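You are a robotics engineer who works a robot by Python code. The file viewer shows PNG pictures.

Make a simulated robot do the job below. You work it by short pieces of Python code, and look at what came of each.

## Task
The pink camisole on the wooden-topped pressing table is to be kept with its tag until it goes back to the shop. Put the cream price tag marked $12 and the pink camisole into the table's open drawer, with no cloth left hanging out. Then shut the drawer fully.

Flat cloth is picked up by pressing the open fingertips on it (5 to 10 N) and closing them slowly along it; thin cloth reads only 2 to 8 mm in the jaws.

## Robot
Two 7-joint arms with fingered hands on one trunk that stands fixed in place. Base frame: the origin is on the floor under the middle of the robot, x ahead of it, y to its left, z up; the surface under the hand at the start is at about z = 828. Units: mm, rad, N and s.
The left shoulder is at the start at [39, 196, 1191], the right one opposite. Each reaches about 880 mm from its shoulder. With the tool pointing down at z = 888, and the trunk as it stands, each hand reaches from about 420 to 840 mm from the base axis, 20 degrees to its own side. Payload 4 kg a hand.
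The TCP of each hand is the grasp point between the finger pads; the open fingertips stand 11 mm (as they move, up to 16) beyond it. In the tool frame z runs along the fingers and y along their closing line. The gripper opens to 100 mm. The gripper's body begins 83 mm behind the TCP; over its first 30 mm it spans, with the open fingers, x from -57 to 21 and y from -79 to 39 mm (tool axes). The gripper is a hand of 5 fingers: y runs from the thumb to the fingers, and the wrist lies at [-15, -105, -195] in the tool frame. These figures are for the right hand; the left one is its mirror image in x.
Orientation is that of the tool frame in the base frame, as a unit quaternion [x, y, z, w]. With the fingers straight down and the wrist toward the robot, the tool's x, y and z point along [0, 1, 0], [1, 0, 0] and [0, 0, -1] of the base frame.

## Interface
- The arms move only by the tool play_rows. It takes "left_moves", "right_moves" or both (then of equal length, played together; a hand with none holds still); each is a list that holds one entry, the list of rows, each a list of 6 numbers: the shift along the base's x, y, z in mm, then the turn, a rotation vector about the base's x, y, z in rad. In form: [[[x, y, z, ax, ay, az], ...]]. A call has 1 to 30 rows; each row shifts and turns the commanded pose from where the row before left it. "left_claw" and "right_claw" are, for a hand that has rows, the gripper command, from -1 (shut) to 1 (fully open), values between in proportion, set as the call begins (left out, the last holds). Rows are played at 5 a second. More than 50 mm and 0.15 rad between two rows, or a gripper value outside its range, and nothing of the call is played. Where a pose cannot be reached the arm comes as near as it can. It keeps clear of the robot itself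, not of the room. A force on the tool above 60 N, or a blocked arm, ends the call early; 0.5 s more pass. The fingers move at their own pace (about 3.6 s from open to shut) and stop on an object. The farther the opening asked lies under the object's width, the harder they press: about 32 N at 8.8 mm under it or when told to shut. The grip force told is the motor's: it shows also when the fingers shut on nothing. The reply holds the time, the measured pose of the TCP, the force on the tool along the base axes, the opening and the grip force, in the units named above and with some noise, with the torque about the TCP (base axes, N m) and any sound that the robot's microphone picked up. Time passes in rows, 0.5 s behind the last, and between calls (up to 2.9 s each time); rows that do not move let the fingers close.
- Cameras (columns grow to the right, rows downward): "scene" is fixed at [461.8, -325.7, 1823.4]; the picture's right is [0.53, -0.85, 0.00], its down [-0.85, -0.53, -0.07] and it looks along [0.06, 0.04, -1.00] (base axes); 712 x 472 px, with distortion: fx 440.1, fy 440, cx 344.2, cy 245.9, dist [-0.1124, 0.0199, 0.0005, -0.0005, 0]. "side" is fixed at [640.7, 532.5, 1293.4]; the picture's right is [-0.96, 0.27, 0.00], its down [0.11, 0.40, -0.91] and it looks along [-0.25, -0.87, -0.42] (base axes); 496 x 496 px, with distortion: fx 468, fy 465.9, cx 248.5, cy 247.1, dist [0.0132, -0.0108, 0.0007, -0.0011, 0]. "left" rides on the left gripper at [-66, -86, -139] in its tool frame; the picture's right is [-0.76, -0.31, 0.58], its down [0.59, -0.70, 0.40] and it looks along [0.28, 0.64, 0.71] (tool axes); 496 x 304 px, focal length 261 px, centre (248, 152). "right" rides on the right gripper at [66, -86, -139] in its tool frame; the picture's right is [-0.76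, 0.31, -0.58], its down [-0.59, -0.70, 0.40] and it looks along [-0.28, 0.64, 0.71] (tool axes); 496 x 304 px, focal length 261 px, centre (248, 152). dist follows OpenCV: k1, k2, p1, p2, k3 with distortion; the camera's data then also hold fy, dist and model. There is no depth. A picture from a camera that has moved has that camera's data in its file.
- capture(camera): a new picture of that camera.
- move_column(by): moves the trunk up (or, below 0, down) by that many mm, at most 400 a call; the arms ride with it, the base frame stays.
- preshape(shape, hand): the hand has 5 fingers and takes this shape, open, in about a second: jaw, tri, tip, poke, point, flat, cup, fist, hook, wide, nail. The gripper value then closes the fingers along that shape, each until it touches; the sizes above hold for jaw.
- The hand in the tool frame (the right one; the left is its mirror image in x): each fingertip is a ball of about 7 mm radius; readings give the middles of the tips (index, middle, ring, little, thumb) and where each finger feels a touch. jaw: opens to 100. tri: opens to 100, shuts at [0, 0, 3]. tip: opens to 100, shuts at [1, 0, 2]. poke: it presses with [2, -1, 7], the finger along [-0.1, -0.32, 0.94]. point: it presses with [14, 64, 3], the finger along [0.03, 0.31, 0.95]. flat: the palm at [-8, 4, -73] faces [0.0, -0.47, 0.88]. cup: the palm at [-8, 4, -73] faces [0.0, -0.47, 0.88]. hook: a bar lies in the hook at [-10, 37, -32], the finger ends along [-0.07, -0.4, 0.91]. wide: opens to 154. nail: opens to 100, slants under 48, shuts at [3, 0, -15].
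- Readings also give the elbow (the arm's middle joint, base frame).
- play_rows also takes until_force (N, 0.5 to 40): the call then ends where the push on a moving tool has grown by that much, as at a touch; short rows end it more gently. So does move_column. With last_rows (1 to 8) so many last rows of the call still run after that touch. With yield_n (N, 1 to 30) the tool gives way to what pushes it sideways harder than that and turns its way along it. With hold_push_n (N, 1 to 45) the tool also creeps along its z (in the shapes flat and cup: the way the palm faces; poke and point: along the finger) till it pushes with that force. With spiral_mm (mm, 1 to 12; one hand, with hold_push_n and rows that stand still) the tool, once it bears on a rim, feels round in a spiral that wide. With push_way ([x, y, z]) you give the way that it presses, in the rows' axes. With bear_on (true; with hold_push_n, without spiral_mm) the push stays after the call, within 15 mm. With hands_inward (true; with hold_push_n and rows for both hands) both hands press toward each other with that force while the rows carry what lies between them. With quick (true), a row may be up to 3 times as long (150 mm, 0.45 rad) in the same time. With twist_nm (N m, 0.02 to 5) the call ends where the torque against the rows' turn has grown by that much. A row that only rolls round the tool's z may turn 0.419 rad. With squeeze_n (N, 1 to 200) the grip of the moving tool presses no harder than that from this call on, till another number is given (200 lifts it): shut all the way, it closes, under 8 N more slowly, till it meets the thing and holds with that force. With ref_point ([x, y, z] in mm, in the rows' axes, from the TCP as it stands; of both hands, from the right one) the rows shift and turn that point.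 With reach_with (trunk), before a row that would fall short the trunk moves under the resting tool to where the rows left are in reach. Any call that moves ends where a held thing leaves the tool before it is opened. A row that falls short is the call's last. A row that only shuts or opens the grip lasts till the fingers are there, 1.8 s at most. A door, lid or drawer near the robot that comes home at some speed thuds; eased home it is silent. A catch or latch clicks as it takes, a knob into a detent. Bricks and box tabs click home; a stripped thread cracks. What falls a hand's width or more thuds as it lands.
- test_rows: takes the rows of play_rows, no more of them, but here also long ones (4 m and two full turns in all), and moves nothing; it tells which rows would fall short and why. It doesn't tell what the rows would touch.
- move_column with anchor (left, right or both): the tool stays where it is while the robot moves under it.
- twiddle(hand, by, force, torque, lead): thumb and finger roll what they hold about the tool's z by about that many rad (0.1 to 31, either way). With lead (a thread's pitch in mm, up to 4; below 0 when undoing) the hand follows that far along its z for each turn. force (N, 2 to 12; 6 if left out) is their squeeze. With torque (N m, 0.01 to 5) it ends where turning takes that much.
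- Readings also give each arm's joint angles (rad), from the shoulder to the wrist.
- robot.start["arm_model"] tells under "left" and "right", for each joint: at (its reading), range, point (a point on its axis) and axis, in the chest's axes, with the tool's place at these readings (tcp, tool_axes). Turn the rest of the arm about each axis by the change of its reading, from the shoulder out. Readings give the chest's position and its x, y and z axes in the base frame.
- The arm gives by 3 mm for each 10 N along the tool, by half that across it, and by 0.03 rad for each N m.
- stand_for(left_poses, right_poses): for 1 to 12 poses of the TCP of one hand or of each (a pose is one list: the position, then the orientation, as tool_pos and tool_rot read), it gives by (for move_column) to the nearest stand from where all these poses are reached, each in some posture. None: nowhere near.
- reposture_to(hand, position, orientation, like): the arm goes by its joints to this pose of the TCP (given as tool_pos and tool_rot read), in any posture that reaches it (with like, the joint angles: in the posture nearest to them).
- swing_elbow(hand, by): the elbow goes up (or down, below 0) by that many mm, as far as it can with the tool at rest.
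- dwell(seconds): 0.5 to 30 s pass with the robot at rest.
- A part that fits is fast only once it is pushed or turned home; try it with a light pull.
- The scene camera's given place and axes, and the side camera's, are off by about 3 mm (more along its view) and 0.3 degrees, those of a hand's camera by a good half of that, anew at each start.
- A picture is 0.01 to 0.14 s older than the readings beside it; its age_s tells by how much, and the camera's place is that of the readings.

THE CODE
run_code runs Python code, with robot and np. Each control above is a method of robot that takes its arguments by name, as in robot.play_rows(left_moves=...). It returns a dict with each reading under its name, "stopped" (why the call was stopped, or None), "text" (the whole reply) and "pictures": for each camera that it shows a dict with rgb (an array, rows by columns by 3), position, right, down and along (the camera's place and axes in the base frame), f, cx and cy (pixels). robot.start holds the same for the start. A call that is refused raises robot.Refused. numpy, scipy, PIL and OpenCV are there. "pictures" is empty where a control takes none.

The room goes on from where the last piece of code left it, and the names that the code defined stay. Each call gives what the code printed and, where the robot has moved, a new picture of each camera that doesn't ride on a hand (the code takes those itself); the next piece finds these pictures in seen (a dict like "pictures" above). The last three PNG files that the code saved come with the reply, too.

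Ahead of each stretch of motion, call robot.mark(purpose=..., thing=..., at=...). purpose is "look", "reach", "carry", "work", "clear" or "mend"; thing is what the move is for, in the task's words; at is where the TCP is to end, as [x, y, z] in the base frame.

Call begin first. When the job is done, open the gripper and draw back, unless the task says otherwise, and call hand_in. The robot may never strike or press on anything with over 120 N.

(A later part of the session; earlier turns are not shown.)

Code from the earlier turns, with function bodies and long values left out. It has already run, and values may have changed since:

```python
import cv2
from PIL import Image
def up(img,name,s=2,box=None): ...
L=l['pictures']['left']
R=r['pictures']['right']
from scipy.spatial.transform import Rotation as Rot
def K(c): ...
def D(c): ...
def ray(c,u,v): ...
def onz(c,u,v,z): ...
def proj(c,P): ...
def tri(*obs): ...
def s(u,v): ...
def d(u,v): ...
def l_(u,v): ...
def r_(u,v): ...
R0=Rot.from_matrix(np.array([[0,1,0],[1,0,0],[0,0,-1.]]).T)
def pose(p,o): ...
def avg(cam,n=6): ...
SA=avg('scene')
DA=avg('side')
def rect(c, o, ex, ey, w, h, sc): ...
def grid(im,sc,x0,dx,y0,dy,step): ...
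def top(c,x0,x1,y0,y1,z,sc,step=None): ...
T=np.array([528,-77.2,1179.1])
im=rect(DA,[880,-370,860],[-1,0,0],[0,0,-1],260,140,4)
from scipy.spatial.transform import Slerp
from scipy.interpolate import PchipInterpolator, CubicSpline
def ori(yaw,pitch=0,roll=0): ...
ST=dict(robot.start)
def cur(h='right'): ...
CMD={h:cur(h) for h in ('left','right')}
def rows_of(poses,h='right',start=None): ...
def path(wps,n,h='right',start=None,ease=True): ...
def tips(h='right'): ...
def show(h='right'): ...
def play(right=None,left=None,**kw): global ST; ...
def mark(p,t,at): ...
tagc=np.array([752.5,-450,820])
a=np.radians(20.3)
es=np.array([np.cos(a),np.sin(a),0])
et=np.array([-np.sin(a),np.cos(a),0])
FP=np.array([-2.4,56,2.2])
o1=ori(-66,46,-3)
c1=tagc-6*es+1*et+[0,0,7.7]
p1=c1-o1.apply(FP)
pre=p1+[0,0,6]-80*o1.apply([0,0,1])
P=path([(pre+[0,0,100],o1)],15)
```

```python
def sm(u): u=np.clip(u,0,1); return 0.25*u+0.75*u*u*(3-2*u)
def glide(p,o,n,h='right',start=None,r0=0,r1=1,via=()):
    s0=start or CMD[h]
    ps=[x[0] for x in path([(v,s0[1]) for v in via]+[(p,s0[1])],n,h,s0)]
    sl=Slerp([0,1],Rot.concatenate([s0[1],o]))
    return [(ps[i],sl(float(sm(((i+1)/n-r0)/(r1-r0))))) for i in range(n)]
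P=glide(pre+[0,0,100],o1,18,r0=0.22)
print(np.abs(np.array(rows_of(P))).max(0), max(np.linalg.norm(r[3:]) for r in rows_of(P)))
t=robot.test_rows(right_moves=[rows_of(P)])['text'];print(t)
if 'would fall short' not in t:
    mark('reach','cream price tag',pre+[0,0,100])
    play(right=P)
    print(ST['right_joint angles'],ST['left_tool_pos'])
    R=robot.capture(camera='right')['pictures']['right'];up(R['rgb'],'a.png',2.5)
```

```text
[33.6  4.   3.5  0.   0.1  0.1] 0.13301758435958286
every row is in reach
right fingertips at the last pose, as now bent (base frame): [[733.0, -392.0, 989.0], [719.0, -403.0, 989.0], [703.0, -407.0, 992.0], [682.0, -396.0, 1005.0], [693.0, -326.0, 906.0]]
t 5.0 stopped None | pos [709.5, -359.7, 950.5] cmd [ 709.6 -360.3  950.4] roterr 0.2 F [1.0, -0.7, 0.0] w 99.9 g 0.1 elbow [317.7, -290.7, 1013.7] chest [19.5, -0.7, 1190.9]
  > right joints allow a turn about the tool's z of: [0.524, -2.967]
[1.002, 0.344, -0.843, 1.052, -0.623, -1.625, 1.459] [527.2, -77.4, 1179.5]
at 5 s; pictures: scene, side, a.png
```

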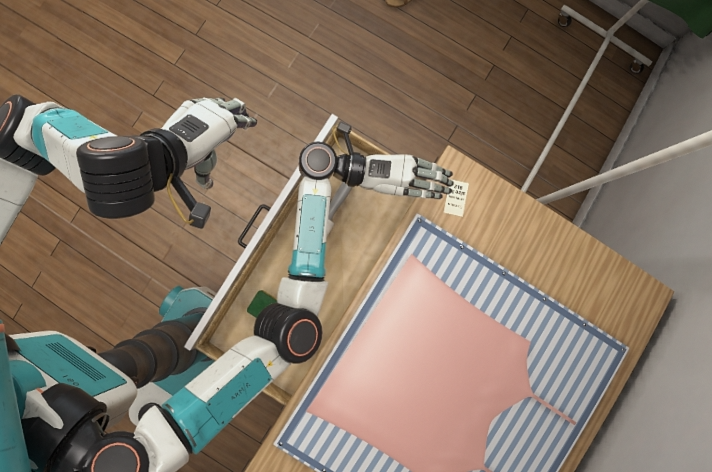

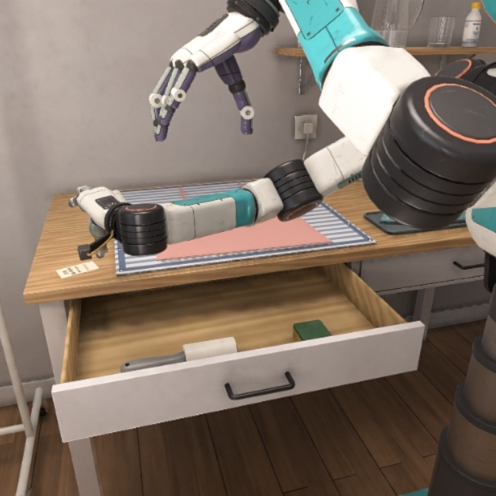

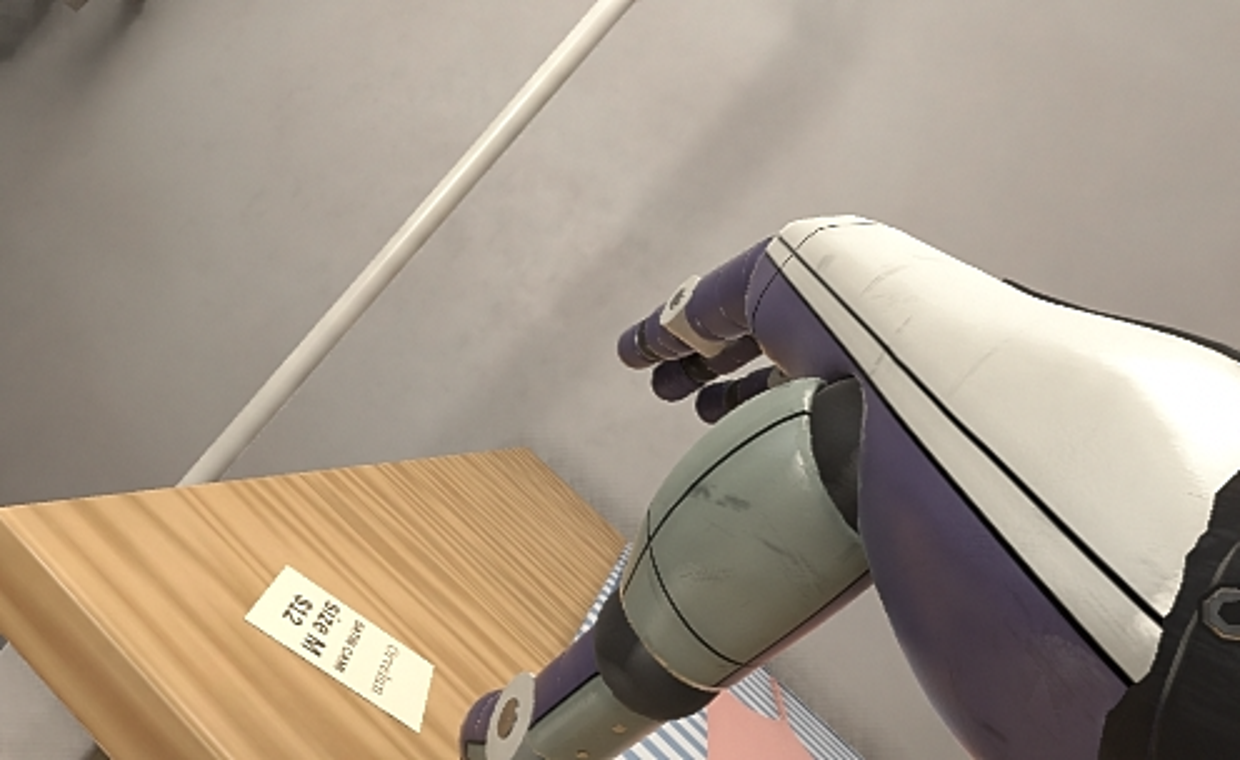

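```python
R1=R
def r1(u,v): return (R1,(u+.5)/2.5-.5,(v+.5)/2.5-.5)
for a_,b_ in ((s(1079,431),r1(244,619)),(s(1125,439),r1(287,565)),(s(1110,519),r1(435,668)),(s(1065,511),r1(420,733)),(s(1616,699),r1(528,448))):
    print(tri(a_,b_),onz(*b_,820))
mark('reach','cream price tag',pre)
ST=robot.move_column(by=-100)
CMD={h:cur(h) for h in ('left','right')}
show();show('left')
R=robot.capture(camera='right')['pictures']['right'];up(R['rgb'],'a.png',2.5)
```

```text
(array([ 781.6, -415.3,  820.4]), [0.2, 0.2]) [ 782.  -415.8  820. ]
(array([ 798.1, -457.6,  820.7]), [0.7, 0.7]) [ 797.8 -458.5  820. ]
(array([ 722.3, -484.7,  820.9]), [0.9, 0.9]) [ 721.5 -485.7  820. ]
(array([ 706.7, -443.7,  820.3]), [0.1, 0.1]) [ 706.7 -444.2  820. ]
(array([  849.3, -1025.7,   819.4]), [0.0, 0.0]) [  848.8 -1022.6   820. ]
t 6.8 stopped None | pos [710.8, -360.9, 850.7] cmd [ 710.8 -360.9  850.7] roterr 0.0 F [-0.3, -0.4, 0.4] w 100.0 g 0.0 elbow [309.8, -249.8, 860.5] chest [38.7, 0.6, 1092.3]
t 6.8 stopped None | pos [527.1, -75.8, 1079.8] cmd [ 527.1  -75.8 1079.8] roterr 0.0 F [-1.0, 0.4, -0.1] w 100.0 g 0.1 elbow [401.6, 212.9, 1114.4] chest [38.7, 0.6, 1092.3]
at 7 s; pictures: scene, side, a.png
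```

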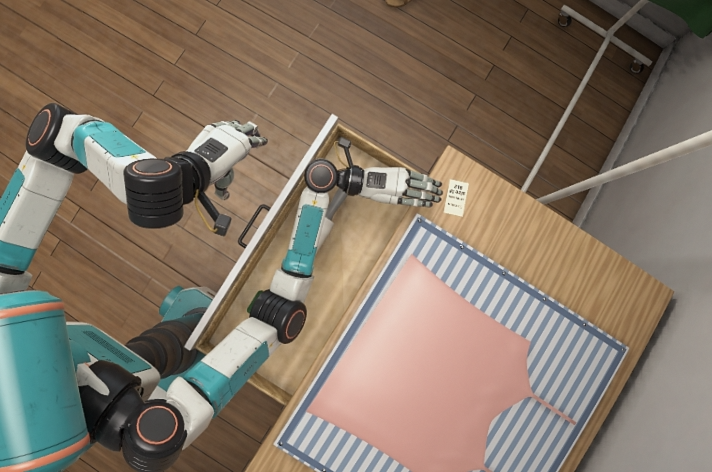

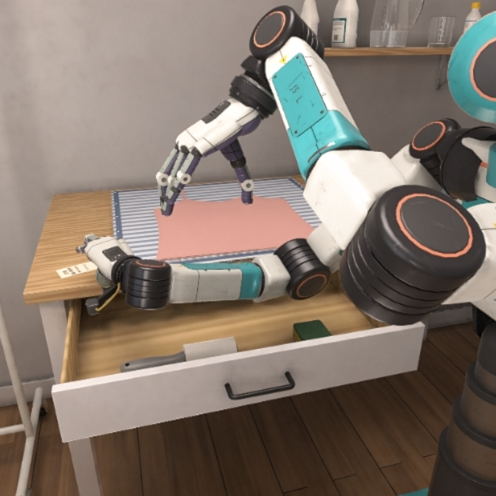

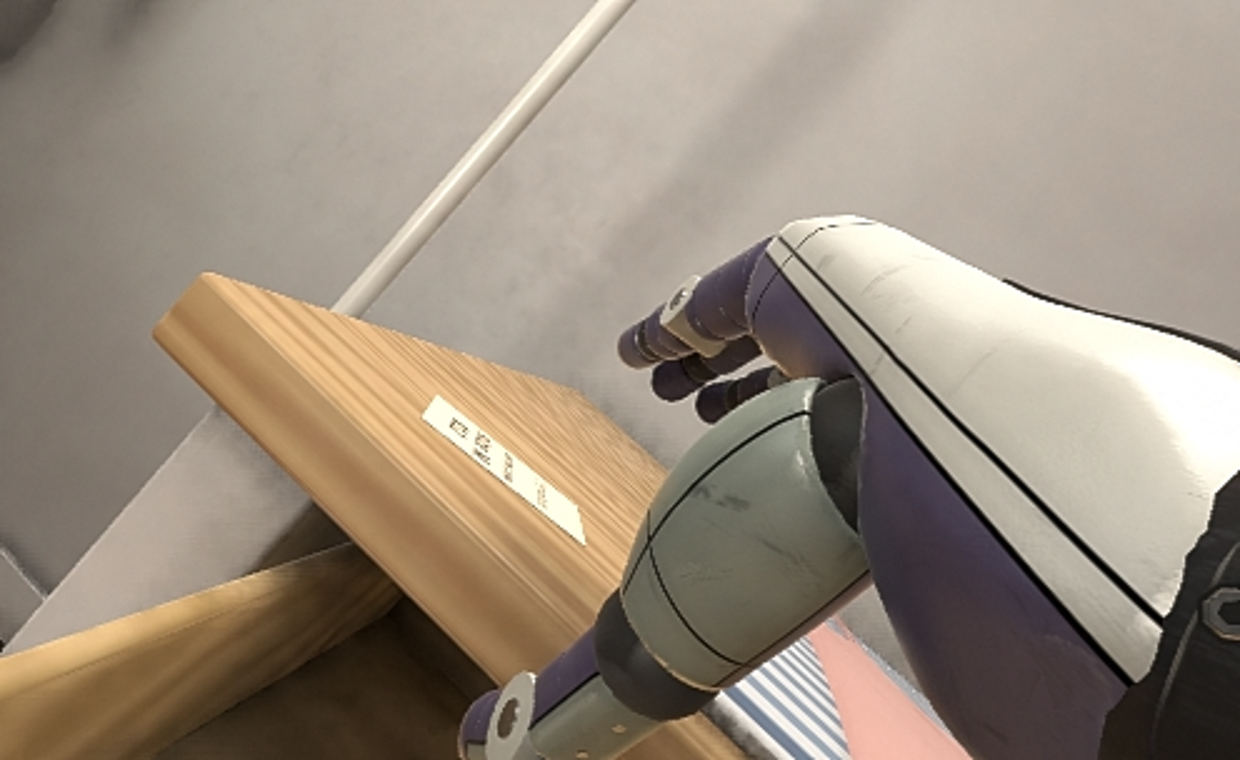

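```python
mark('reach','cream price tag',p1)
P=glide(p1+[0,0,6],o1,7)
print(robot.test_rows(right_moves=[rows_of(P)])['text'])
play(right=P)
if not ST['stopped'] and np.linalg.norm(ST['right_ft_force'])<2.5:
    P=[(p1+[0,0,6-1.3*(i+1)],o1) for i in range(8)]
    play(right=P,until_force=2.5)
print(tips(),ST['right_fingertips'],ST['right_ft_torque'])
R=robot.capture(camera='right')['pictures']['right'];up(R['rgb'],'a.png',2.5)
L=robot.capture(camera='left')['pictures']['left'];up(L['rgb'],'b.png',2.5)
SA=avg('scene',3);Image.fromarray(top(SA,640,880,-520,-320,820,4,20)).save('c.png')
```

```text
every row is in reach
right fingertips at the last pose, as now bent (base frame): [[753.0, -445.0, 833.0], [739.0, -456.0, 833.0], [722.0, -460.0, 837.0], [702.0, -450.0, 850.0], [713.0, -380.0, 750.0]]
t 8.7 stopped None | pos [731.0, -414.3, 793.8] cmd [ 730.4 -414.   794.9] roterr 0.4 F [0.3, 0.2, 0.4] w 100.0 g 0.1 elbow [316.1, -258.2, 871.3] chest [40.4, 1.5, 1091.3]
  > right joints allow a turn about the tool's z of: [0.349, -2.793]
t 10.9 stopped stopped in row 8 (right hand): the force on the tool changed by as much as was asked; the commanded pose now lies on the row's line, as far along as the tool got | pos [731.2, -413.5, 786.6] cmd [ 731.2 -413.5  786.6] roterr 0.0 F [-0.7, -0.3, 3.1] w 99.9 g 0.0 elbow [318.1, -253.9, 873.9] chest [40.2, 1.5, 1091.4]
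  > right joints allow a turn about the tool's z of: [0.349, -2.793]
  > stopped in row 8 (right hand): the force on the tool changed by as much as was asked; the commanded pose now lies on the row's line, as far along as the tool got
[[ 754.8 -445.8  826.5]
 [ 739.7 -456.4  825.8]
 [ 723.8 -459.7  830.1]
 [ 703.7 -450.1  842.7]
 [ 714.  -379.2  742.8]] [[6.5, 56.1, 0.3], [-11.5, 57.5, 4.2], [-27.7, 57.6, -0.5], [-43.0, 54.5, -20.8], [0.4, -58.2, 2.6]] [-0.11, -0.03, 0.03]
at 11 s; pictures: scene, side, a.png, b.png, c.png
```

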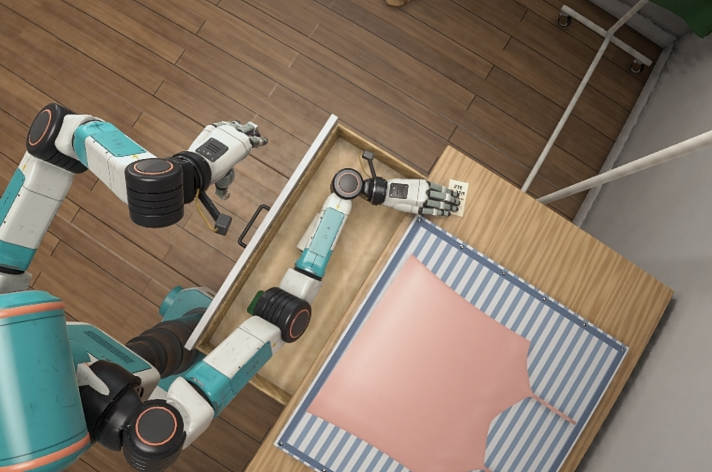

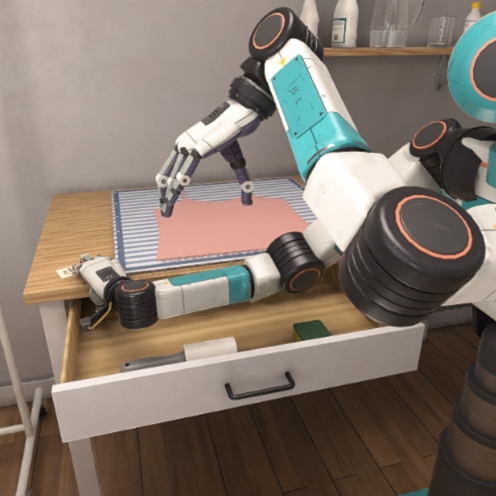

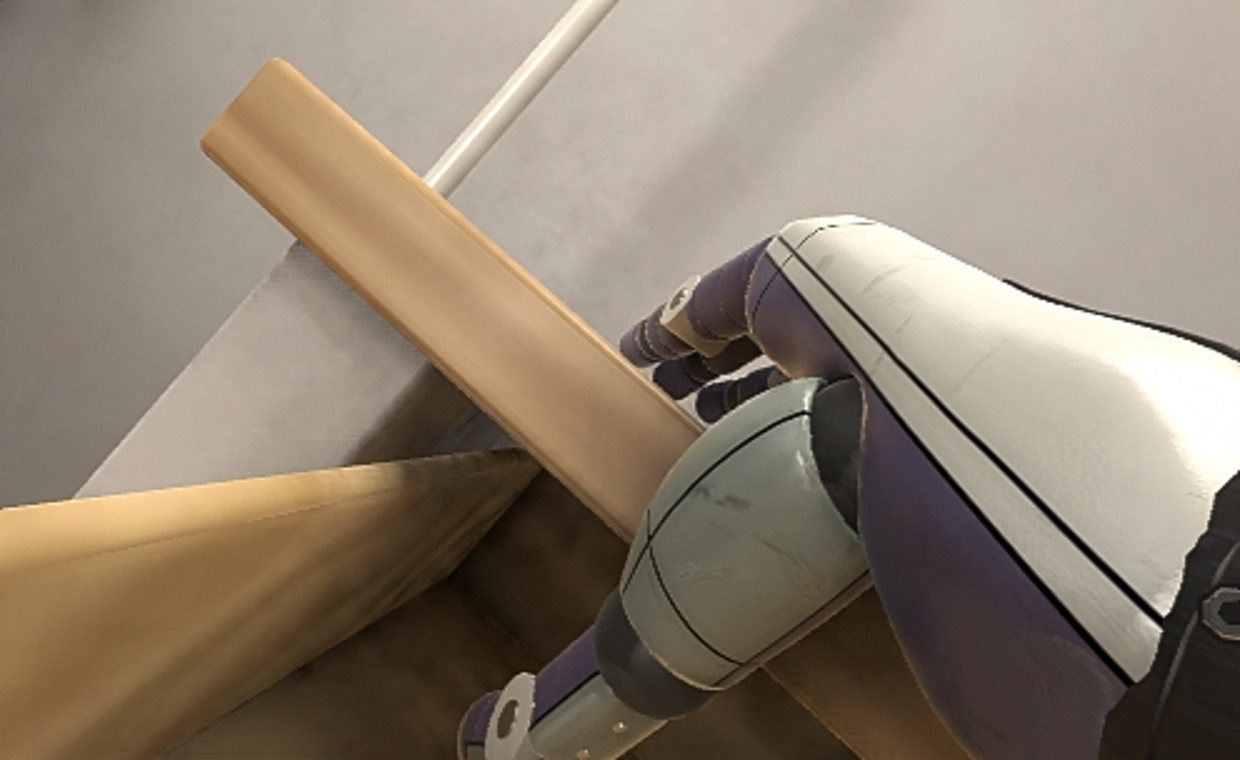

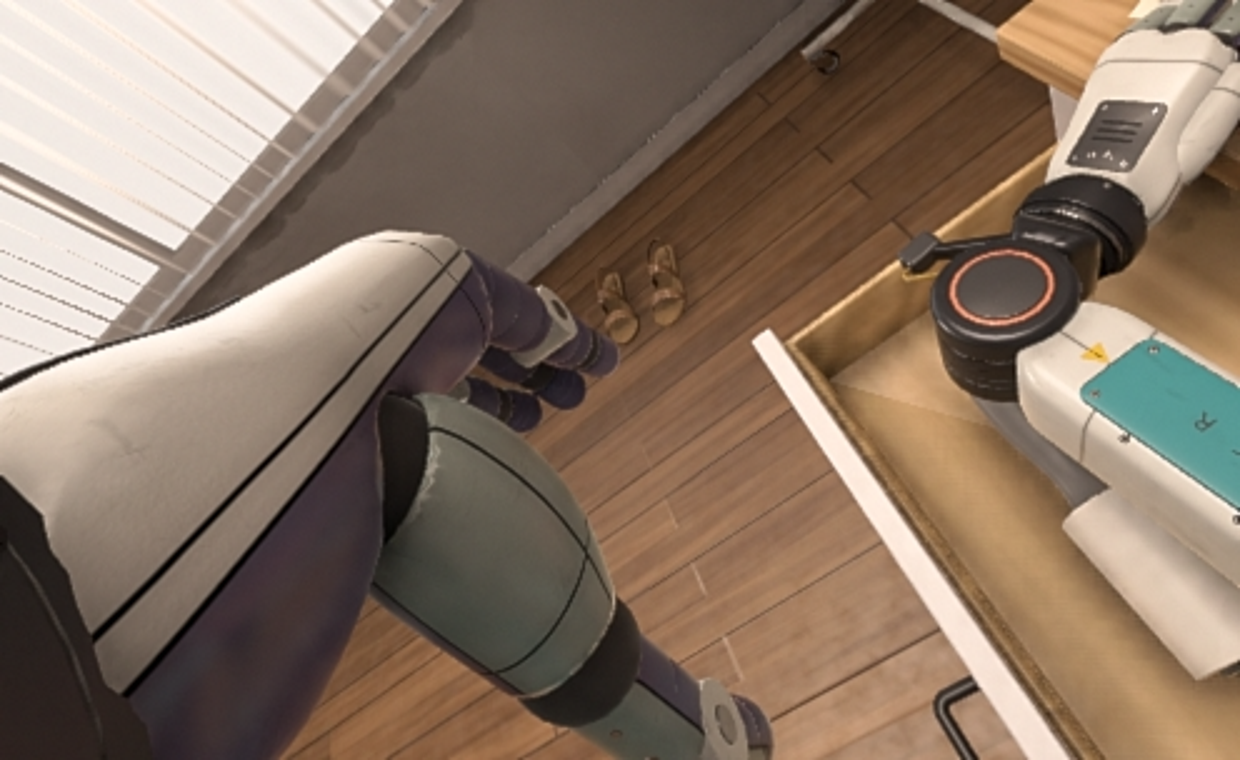

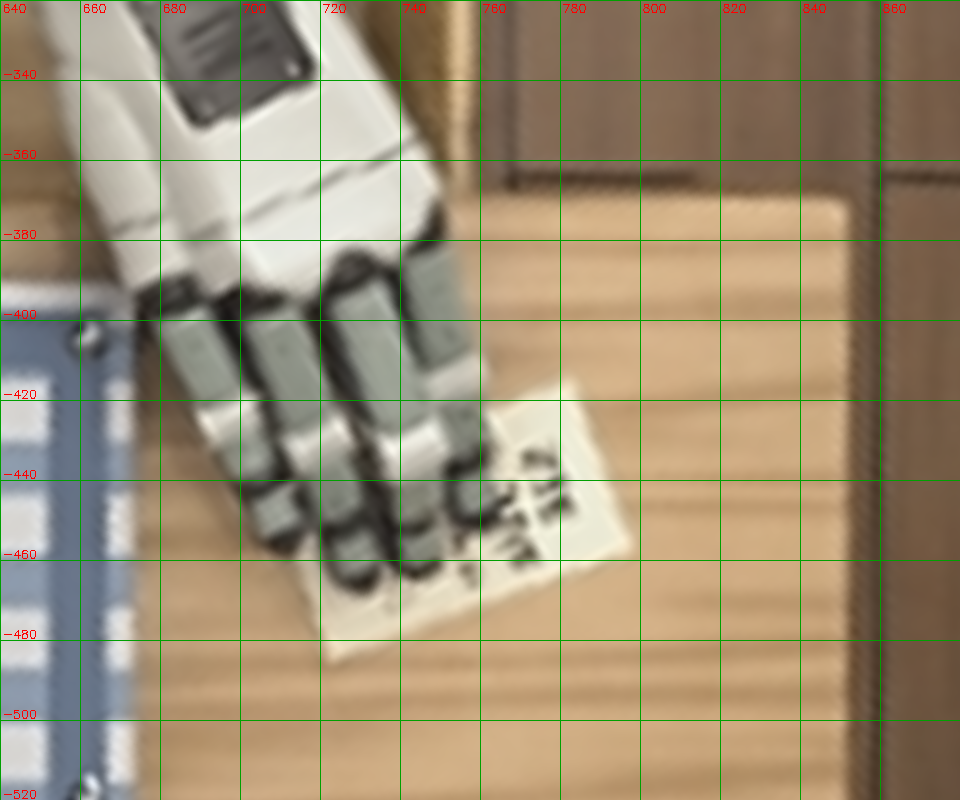

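```python
p_,o_=cur(); c0=p_+o_.apply(FP)
cend=np.array([737.5,-380,c0[2]])
def slide(u):
    o=Rot.from_euler('z',12*u,degrees=True)*o_
    return (c0+(cend-c0)*u-o.apply(FP),o)
mark('work','cream price tag',slide(1)[0])
play(right=[slide(0.5*sm((i+1)/7)) for i in range(7)],hold_push_n=3.5,push_way=[0,0,-1])
print(tips(),ST['right_ft_torque'])
SA=avg('scene',3);Image.fromarray(top(SA,640,880,-520,-320,820,4,20)).save('c.png')
```

```text
t 12.8 stopped None | pos [722.1, -380.8, 785.2] cmd [ 722.1 -380.8  785.2] roterr 0.0 F [-0.6, -0.4, 4.2] w 99.9 g 0.1 elbow [290.6, -259.0, 845.1] chest [40.1, 1.5, 1091.4]
  > right joints allow a turn about the tool's z of: [0.698, -2.967]
[[ 748.6 -410.4  825.4]
 [ 734.1 -422.5  823.7]
 [ 719.1 -427.6  828.7]
 [ 698.  -420.1  841.1]
 [ 701.8 -348.5  741.2]] [-0.12, -0.02, 0.01]
at 13 s; pictures: scene, side, c.png
```

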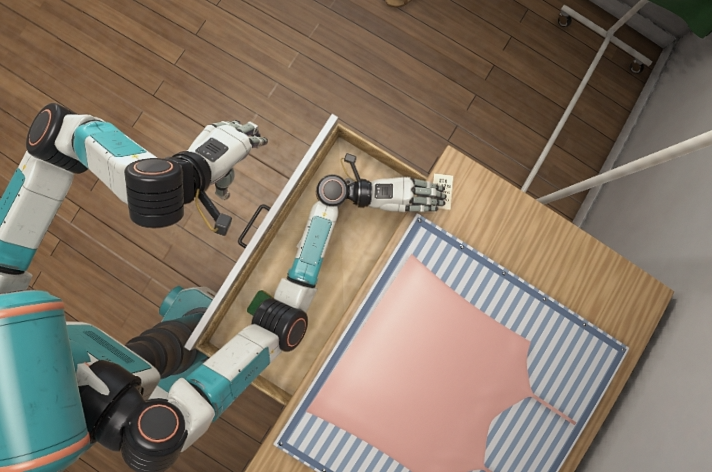

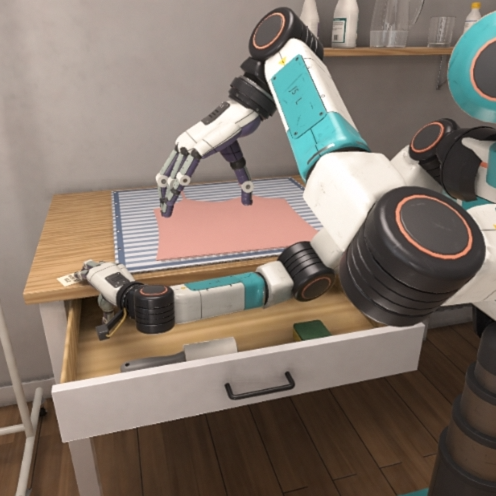

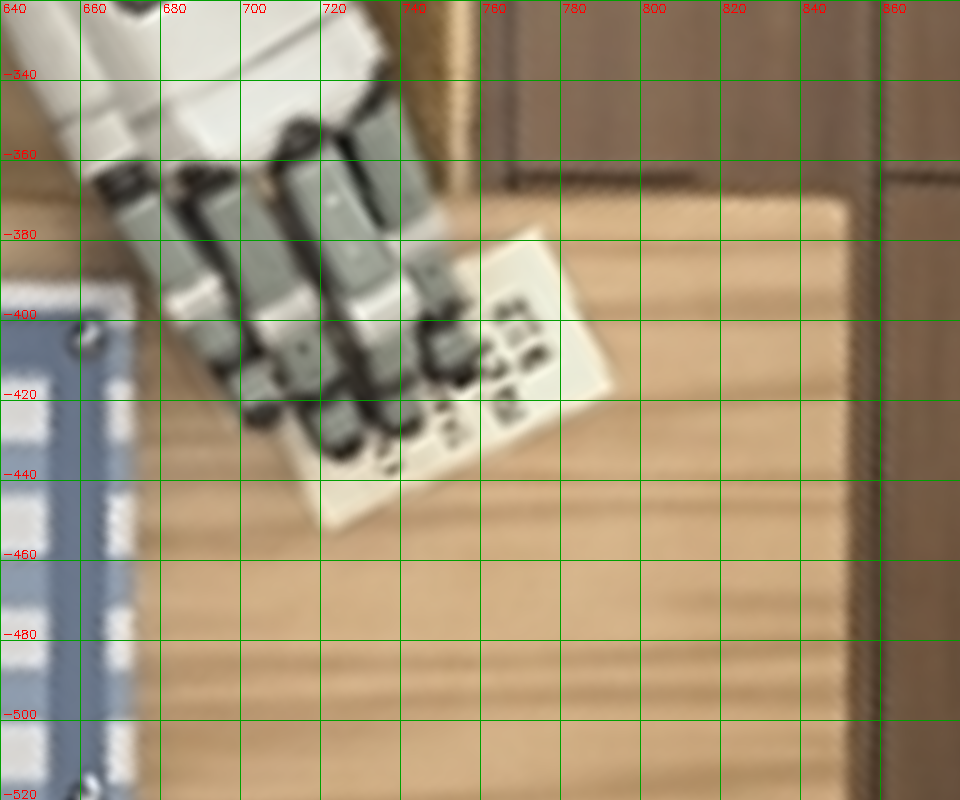

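```python
p_,o_=cur(); c0=p_+o_.apply(FP)
cend=c0+[-5,36.5,0]
def slide(u):
    o=Rot.from_euler('z',7*u,degrees=True)*o_
    return (c0+(cend-c0)*u-o.apply(FP),o)
mark('work','cream price tag',slide(1)[0])
play(right=[slide(sm((i+1)/8)) for i in range(8)],hold_push_n=3,push_way=[0,0,-1])
print(tips(),ST['right_ft_torque'],ST['right_fingertips'])
SA=avg('scene',4);Image.fromarray(top(SA,640,880,-480,-300,820,4,20)).save('c.png')
R=robot.capture(camera='right')['pictures']['right'];up(R['rgb'],'a.png',2.5)
```

```text
t 14.7 stopped None | pos [713.9, -346.5, 785.7] cmd [ 713.9 -346.5  785.7] roterr 0.0 F [0.1, -0.4, 2.4] w 99.5 g 0.1 elbow [268.0, -265.9, 827.9] chest [40.2, 1.4, 1091.3]
  > right joints allow a turn about the tool's z of: [1.222, -3.316]
[[ 742.9 -371.3  825.4]
 [ 730.9 -386.5  824.1]
 [ 716.6 -393.4  829. ]
 [ 694.8 -388.6  841.5]
 [ 689.8 -316.7  741.8]] [-0.06, -0.07, -0.01] [[6.7, 54.6, -0.7], [-11.9, 56.6, 4.5], [-27.7, 57.6, -0.5], [-43.0, 54.5, -20.8], [0.4, -58.2, 2.6]]
at 15 s; pictures: scene, side, c.png, a.png
```

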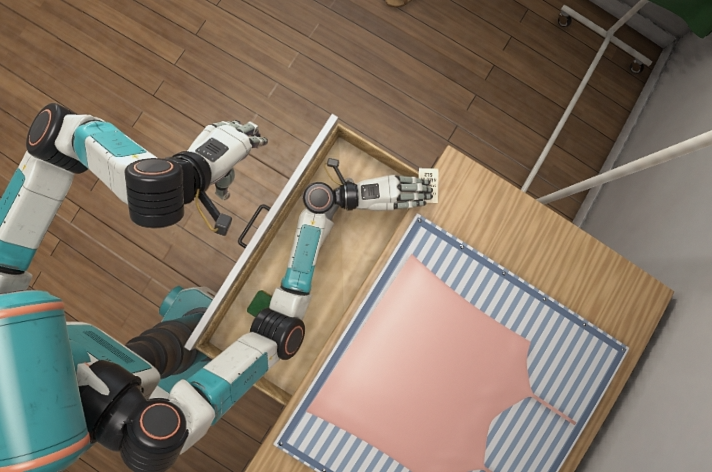

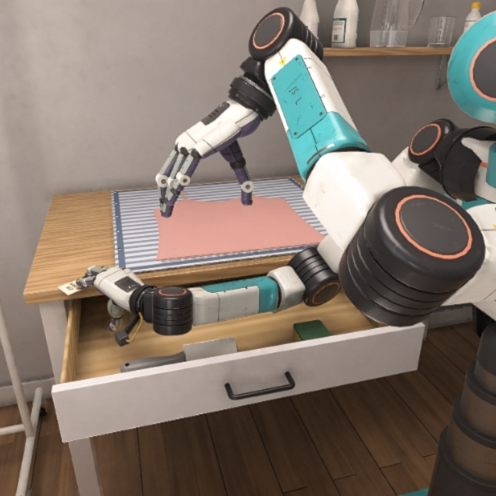

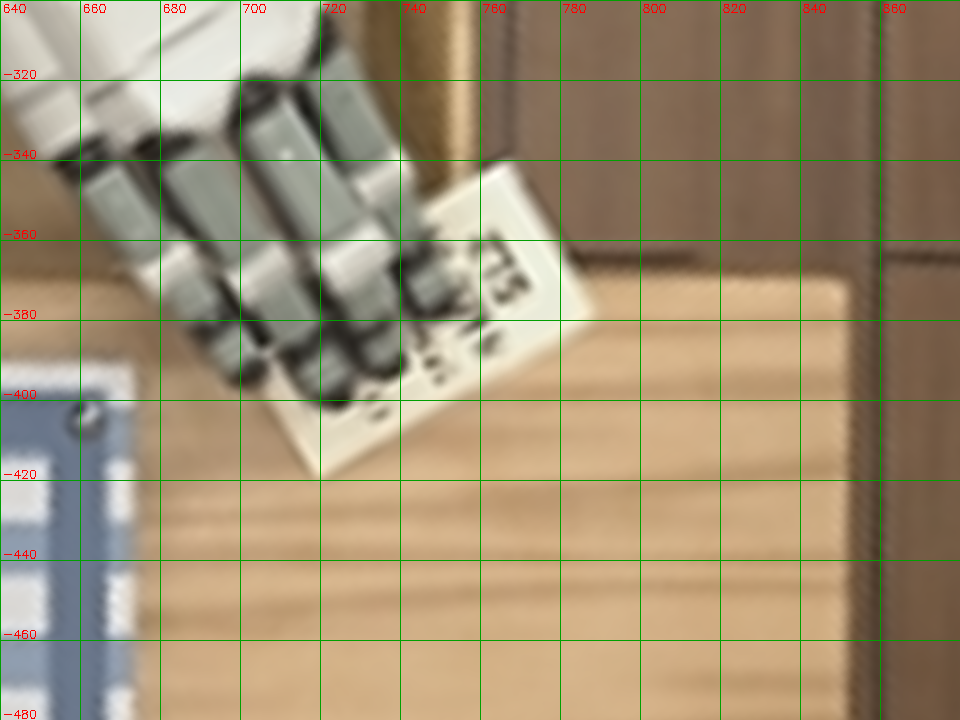

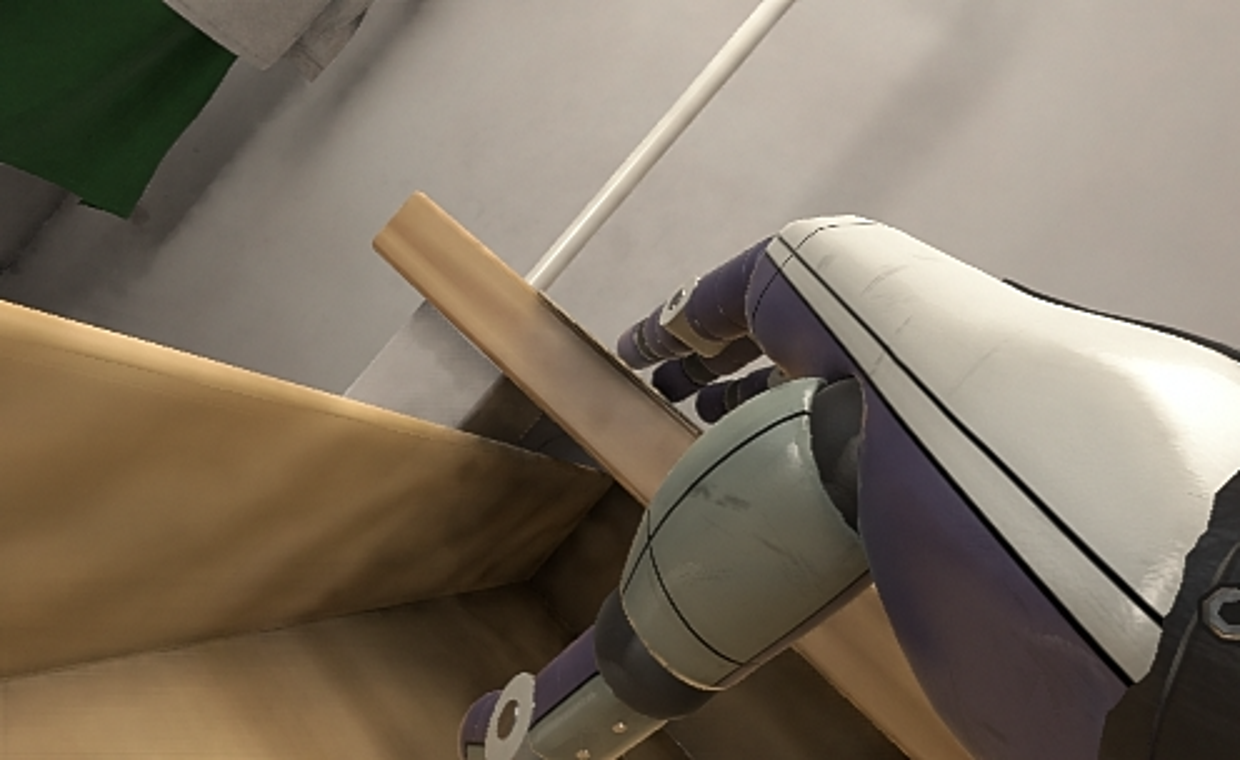

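```python
o2=ori(-53,55,-2)
p2=np.array([761,-357,817.5])-o2.apply([0,-8,3])
p_,o_=cur();CMD['right']=(p_,o_)
sl=Slerp([0,1],Rot.concatenate([o_,o2]));n=12;P=[]
for i in range(n):
    u=(i+1)/n; uz=1-(1-u)**2; uh=sm(u)
    P.append((p_+(p2-p_)*np.array([uh,uh,uz]),sl(u)))
mark('reach','cream price tag',p2)
play(right=P,right_claw=-0.48)
print(tips(),ST['right_fingertips'])
SA=avg('scene',4);Image.fromarray(top(SA,640,880,-480,-300,820,4,20)).save('c.png')
R=robot.capture(camera='right')['pictures']['right'];up(R['rgb'],'a.png',2.5)
```

```text
t 17.5 stopped None | pos [759.7, -358.2, 826.1] cmd [ 762.5 -358.5  825.8] roterr 0.2 F [0.3, 0.1, 0.4] w 77.7 g 0.0 elbow [306.7, -260.4, 858.4] chest [40.4, 1.4, 1091.3]
  > right joints allow a turn about the tool's z of: [0.698, -2.967]
[[ 784.9 -377.8  870.9]
 [ 773.2 -393.3  870.3]
 [ 746.2 -384.8  843.9]
 [ 728.3 -386.7  853. ]
 [ 751.8 -349.6  803.7]] [[6.7, 54.6, -0.7], [-11.9, 56.6, 4.5], [-27.4, 21.3, 1.1], [-43.2, 22.9, -11.3], [-0.3, -25.0, 3.4]]
at 19 s; pictures: scene, side, c.png, a.png
```

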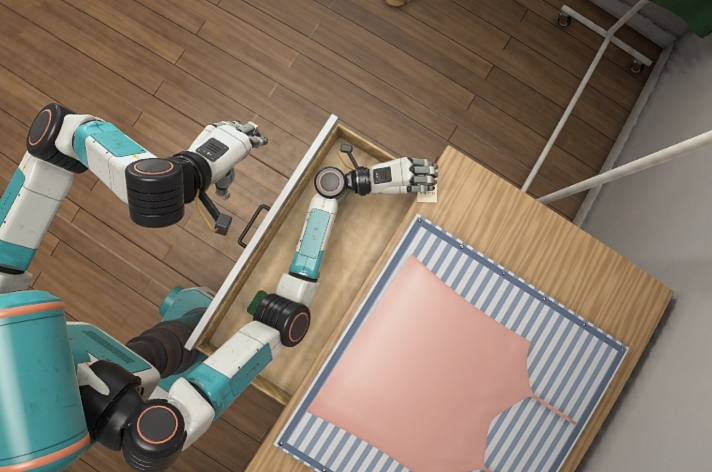

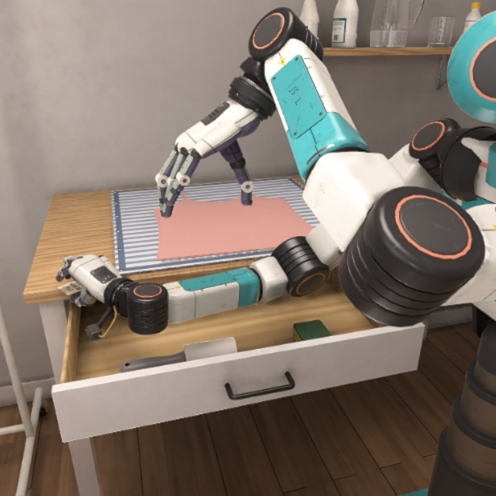

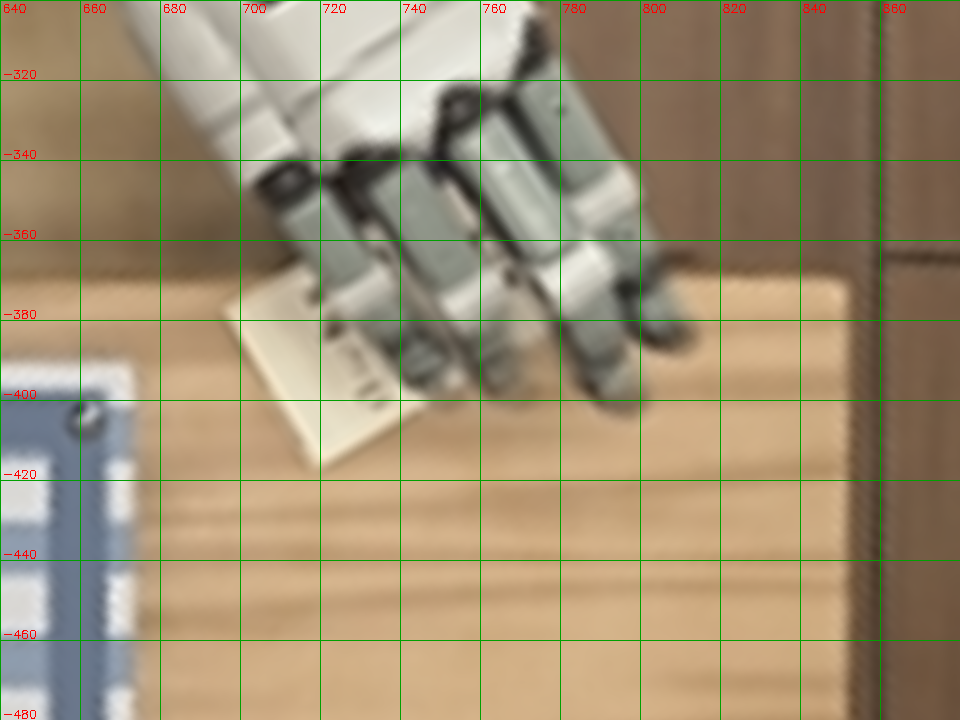

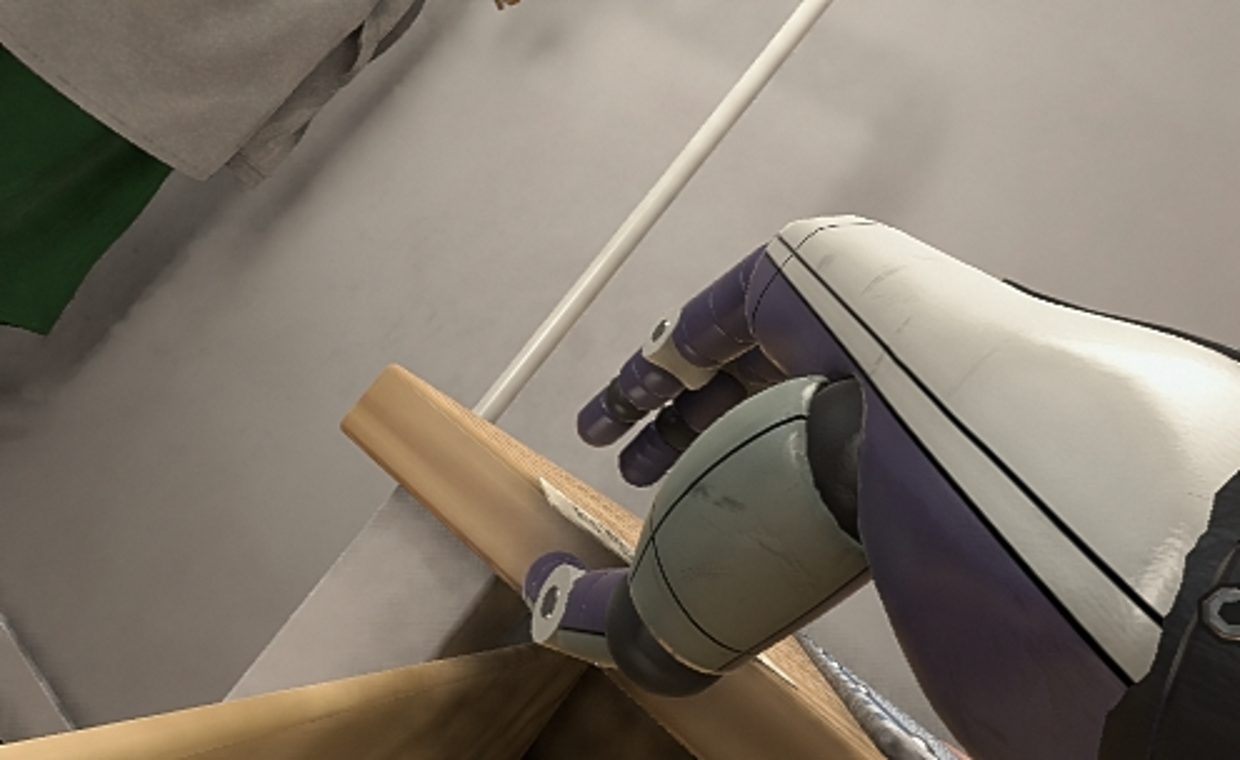

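```python
SA=avg('scene',4);Image.fromarray(top(SA,640,880,-480,-300,820,4,20)).save('c.png')
R=avg('right',2)
im=np.clip(R['rgb'],0,255).astype(np.uint8);im=cv2.resize(im,None,fx=5,fy=5,interpolation=cv2.INTER_CUBIC)
p_,o_=cur()
t3=np.array([719.5,-417,819.5]);t4=np.array([696,-378.5,819.5]);es=np.array([np.cos(.54),np.sin(.54),0])
q=(proj(R,[t3,t4,t4+80*es,t3+80*es])+.5)*5
cv2.polylines(im,[q.astype(np.int32)],True,(255,0,0),1)
for t in ([0,-8,3],[6,7,2],[-11,7,4]):
    q=(proj(R,p_+o_.apply(t))[0]+.5)*5;cv2.circle(im,tuple(q.astype(int)),int(7.5*261/175*5),(0,255,0),1)
Image.fromarray(im[600:1450,800:1800]).save('a.png')
print(R['position'],p_+o_.apply([66,-86,-139]))
```

```text
[ 714.4 -189.   833.9] [ 714.8 -187.9  833. ]
at 19 s; pictures: c.png, a.png
```

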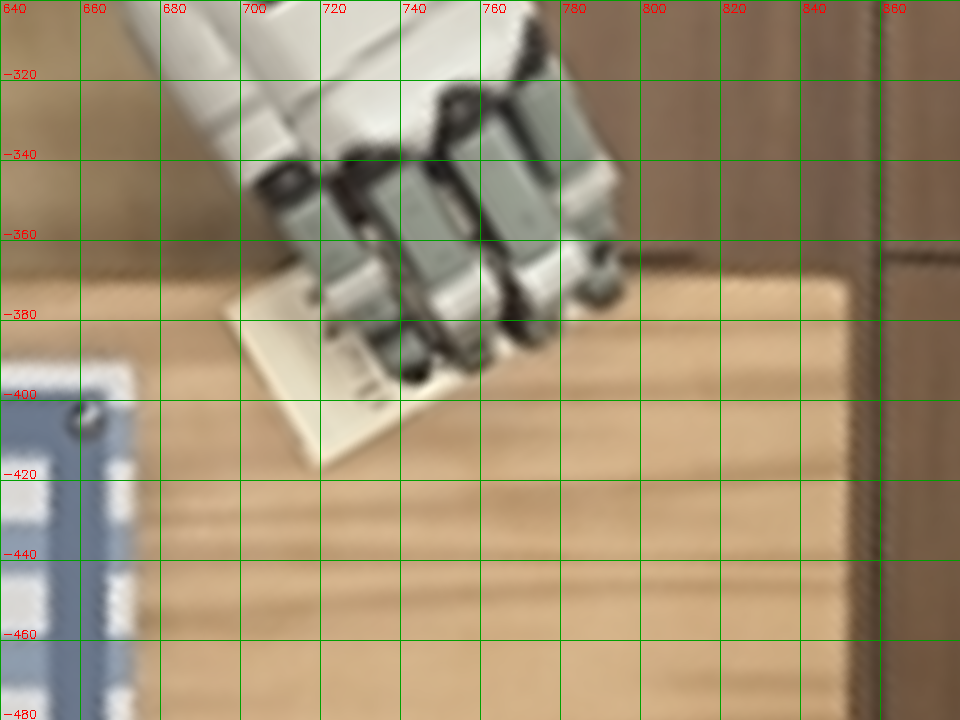

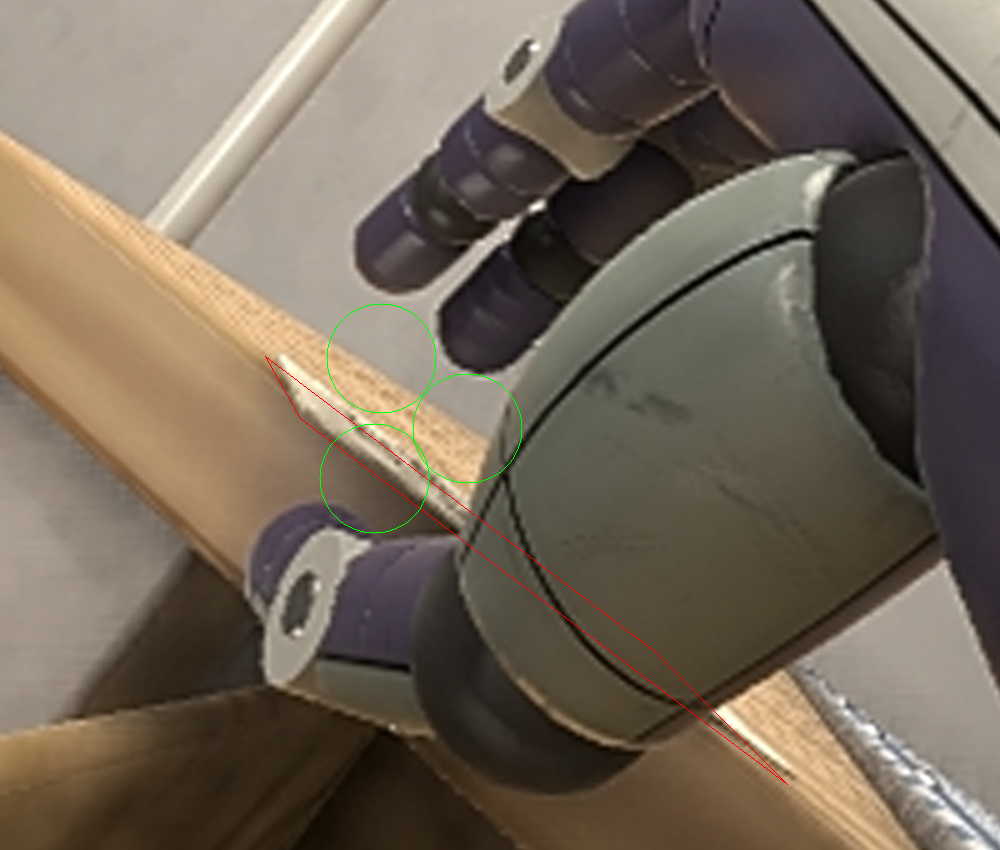

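```python
mark('reach','cream price tag',p2)
play(right=[CMD['right']]*7,right_claw=-1,squeeze_n=7)
print(tips(),ST['right_fingertips'])
print([l for l in ST['text'].split('\n') if l.startswith('right')])
SA=avg('scene',3);Image.fromarray(top(SA,640,880,-480,-300,820,4,20)).save('c.png')
R=avg('right',1);up(R['rgb'],'a.png',5,(160,120,360,290))
```

```text
t 23.4 stopped None | pos [759.6, -358.1, 826.5] cmd [ 762.5 -358.5  825.8] roterr 0.2 F [1.0, -0.2, 0.7] w 1.2 g 7.7 elbow [308.4, -262.6, 856.5] chest [40.3, 1.5, 1091.3]
  > right joints allow a turn about the tool's z of: [0.698, -2.967]
[[ 766.9 -357.7  830. ]
 [ 754.6 -369.1  828.4]
 [ 738.6 -376.5  829.9]
 [ 726.1 -382.1  845.7]
 [ 757.2 -355.9  818.8]] [[5.9, 5.4, 1.2], [-10.7, 4.5, 3.9], [-27.9, 3.1, 0.3], [-41.9, 13.9, -10.9], [-0.3, -8.1, 1.8]]
['right_tool_pos: [759.6, -358.1, 826.5]', 'right_tool_rot: [0.838, 0.29, 0.131, 0.444]', 'right_ft_force: [1.0, -0.2, 0.7]', 'right_mean force: [0.02, -0.03, 0.52]', 'right_ft_torque: [-0.08, 0.0, 0.04]', 'right_width: 1.2', 'right_grasp_force: 7.7', 'right_shape: jaw', 'right_fingertips: [[5.9, 5.4, 1.2], [-10.7, 4.5, 3.9], [-27.9, 3.1, 0.3], [-41.9, 13.9, -10.9], [-0.3, -8.1, 1.8]]', 'right_touch: [[6.3, 2.1, 3.1], [-10.9, 0.4, 6.3], [-26.8, -1.8, 3.0], -, [-0.4, -3.9, -2.6]]', 'right_joint angles: [0.869, 0.229, -0.473, 1.021, -1.107, -1.185, 1.471]', 'right_elbow: [308.4, -262.6, 856.5]', "right joints allow a turn about the tool's z of: [0.698, -2.967]"]
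at 23 s; pictures: scene, side, c.png, a.png
```

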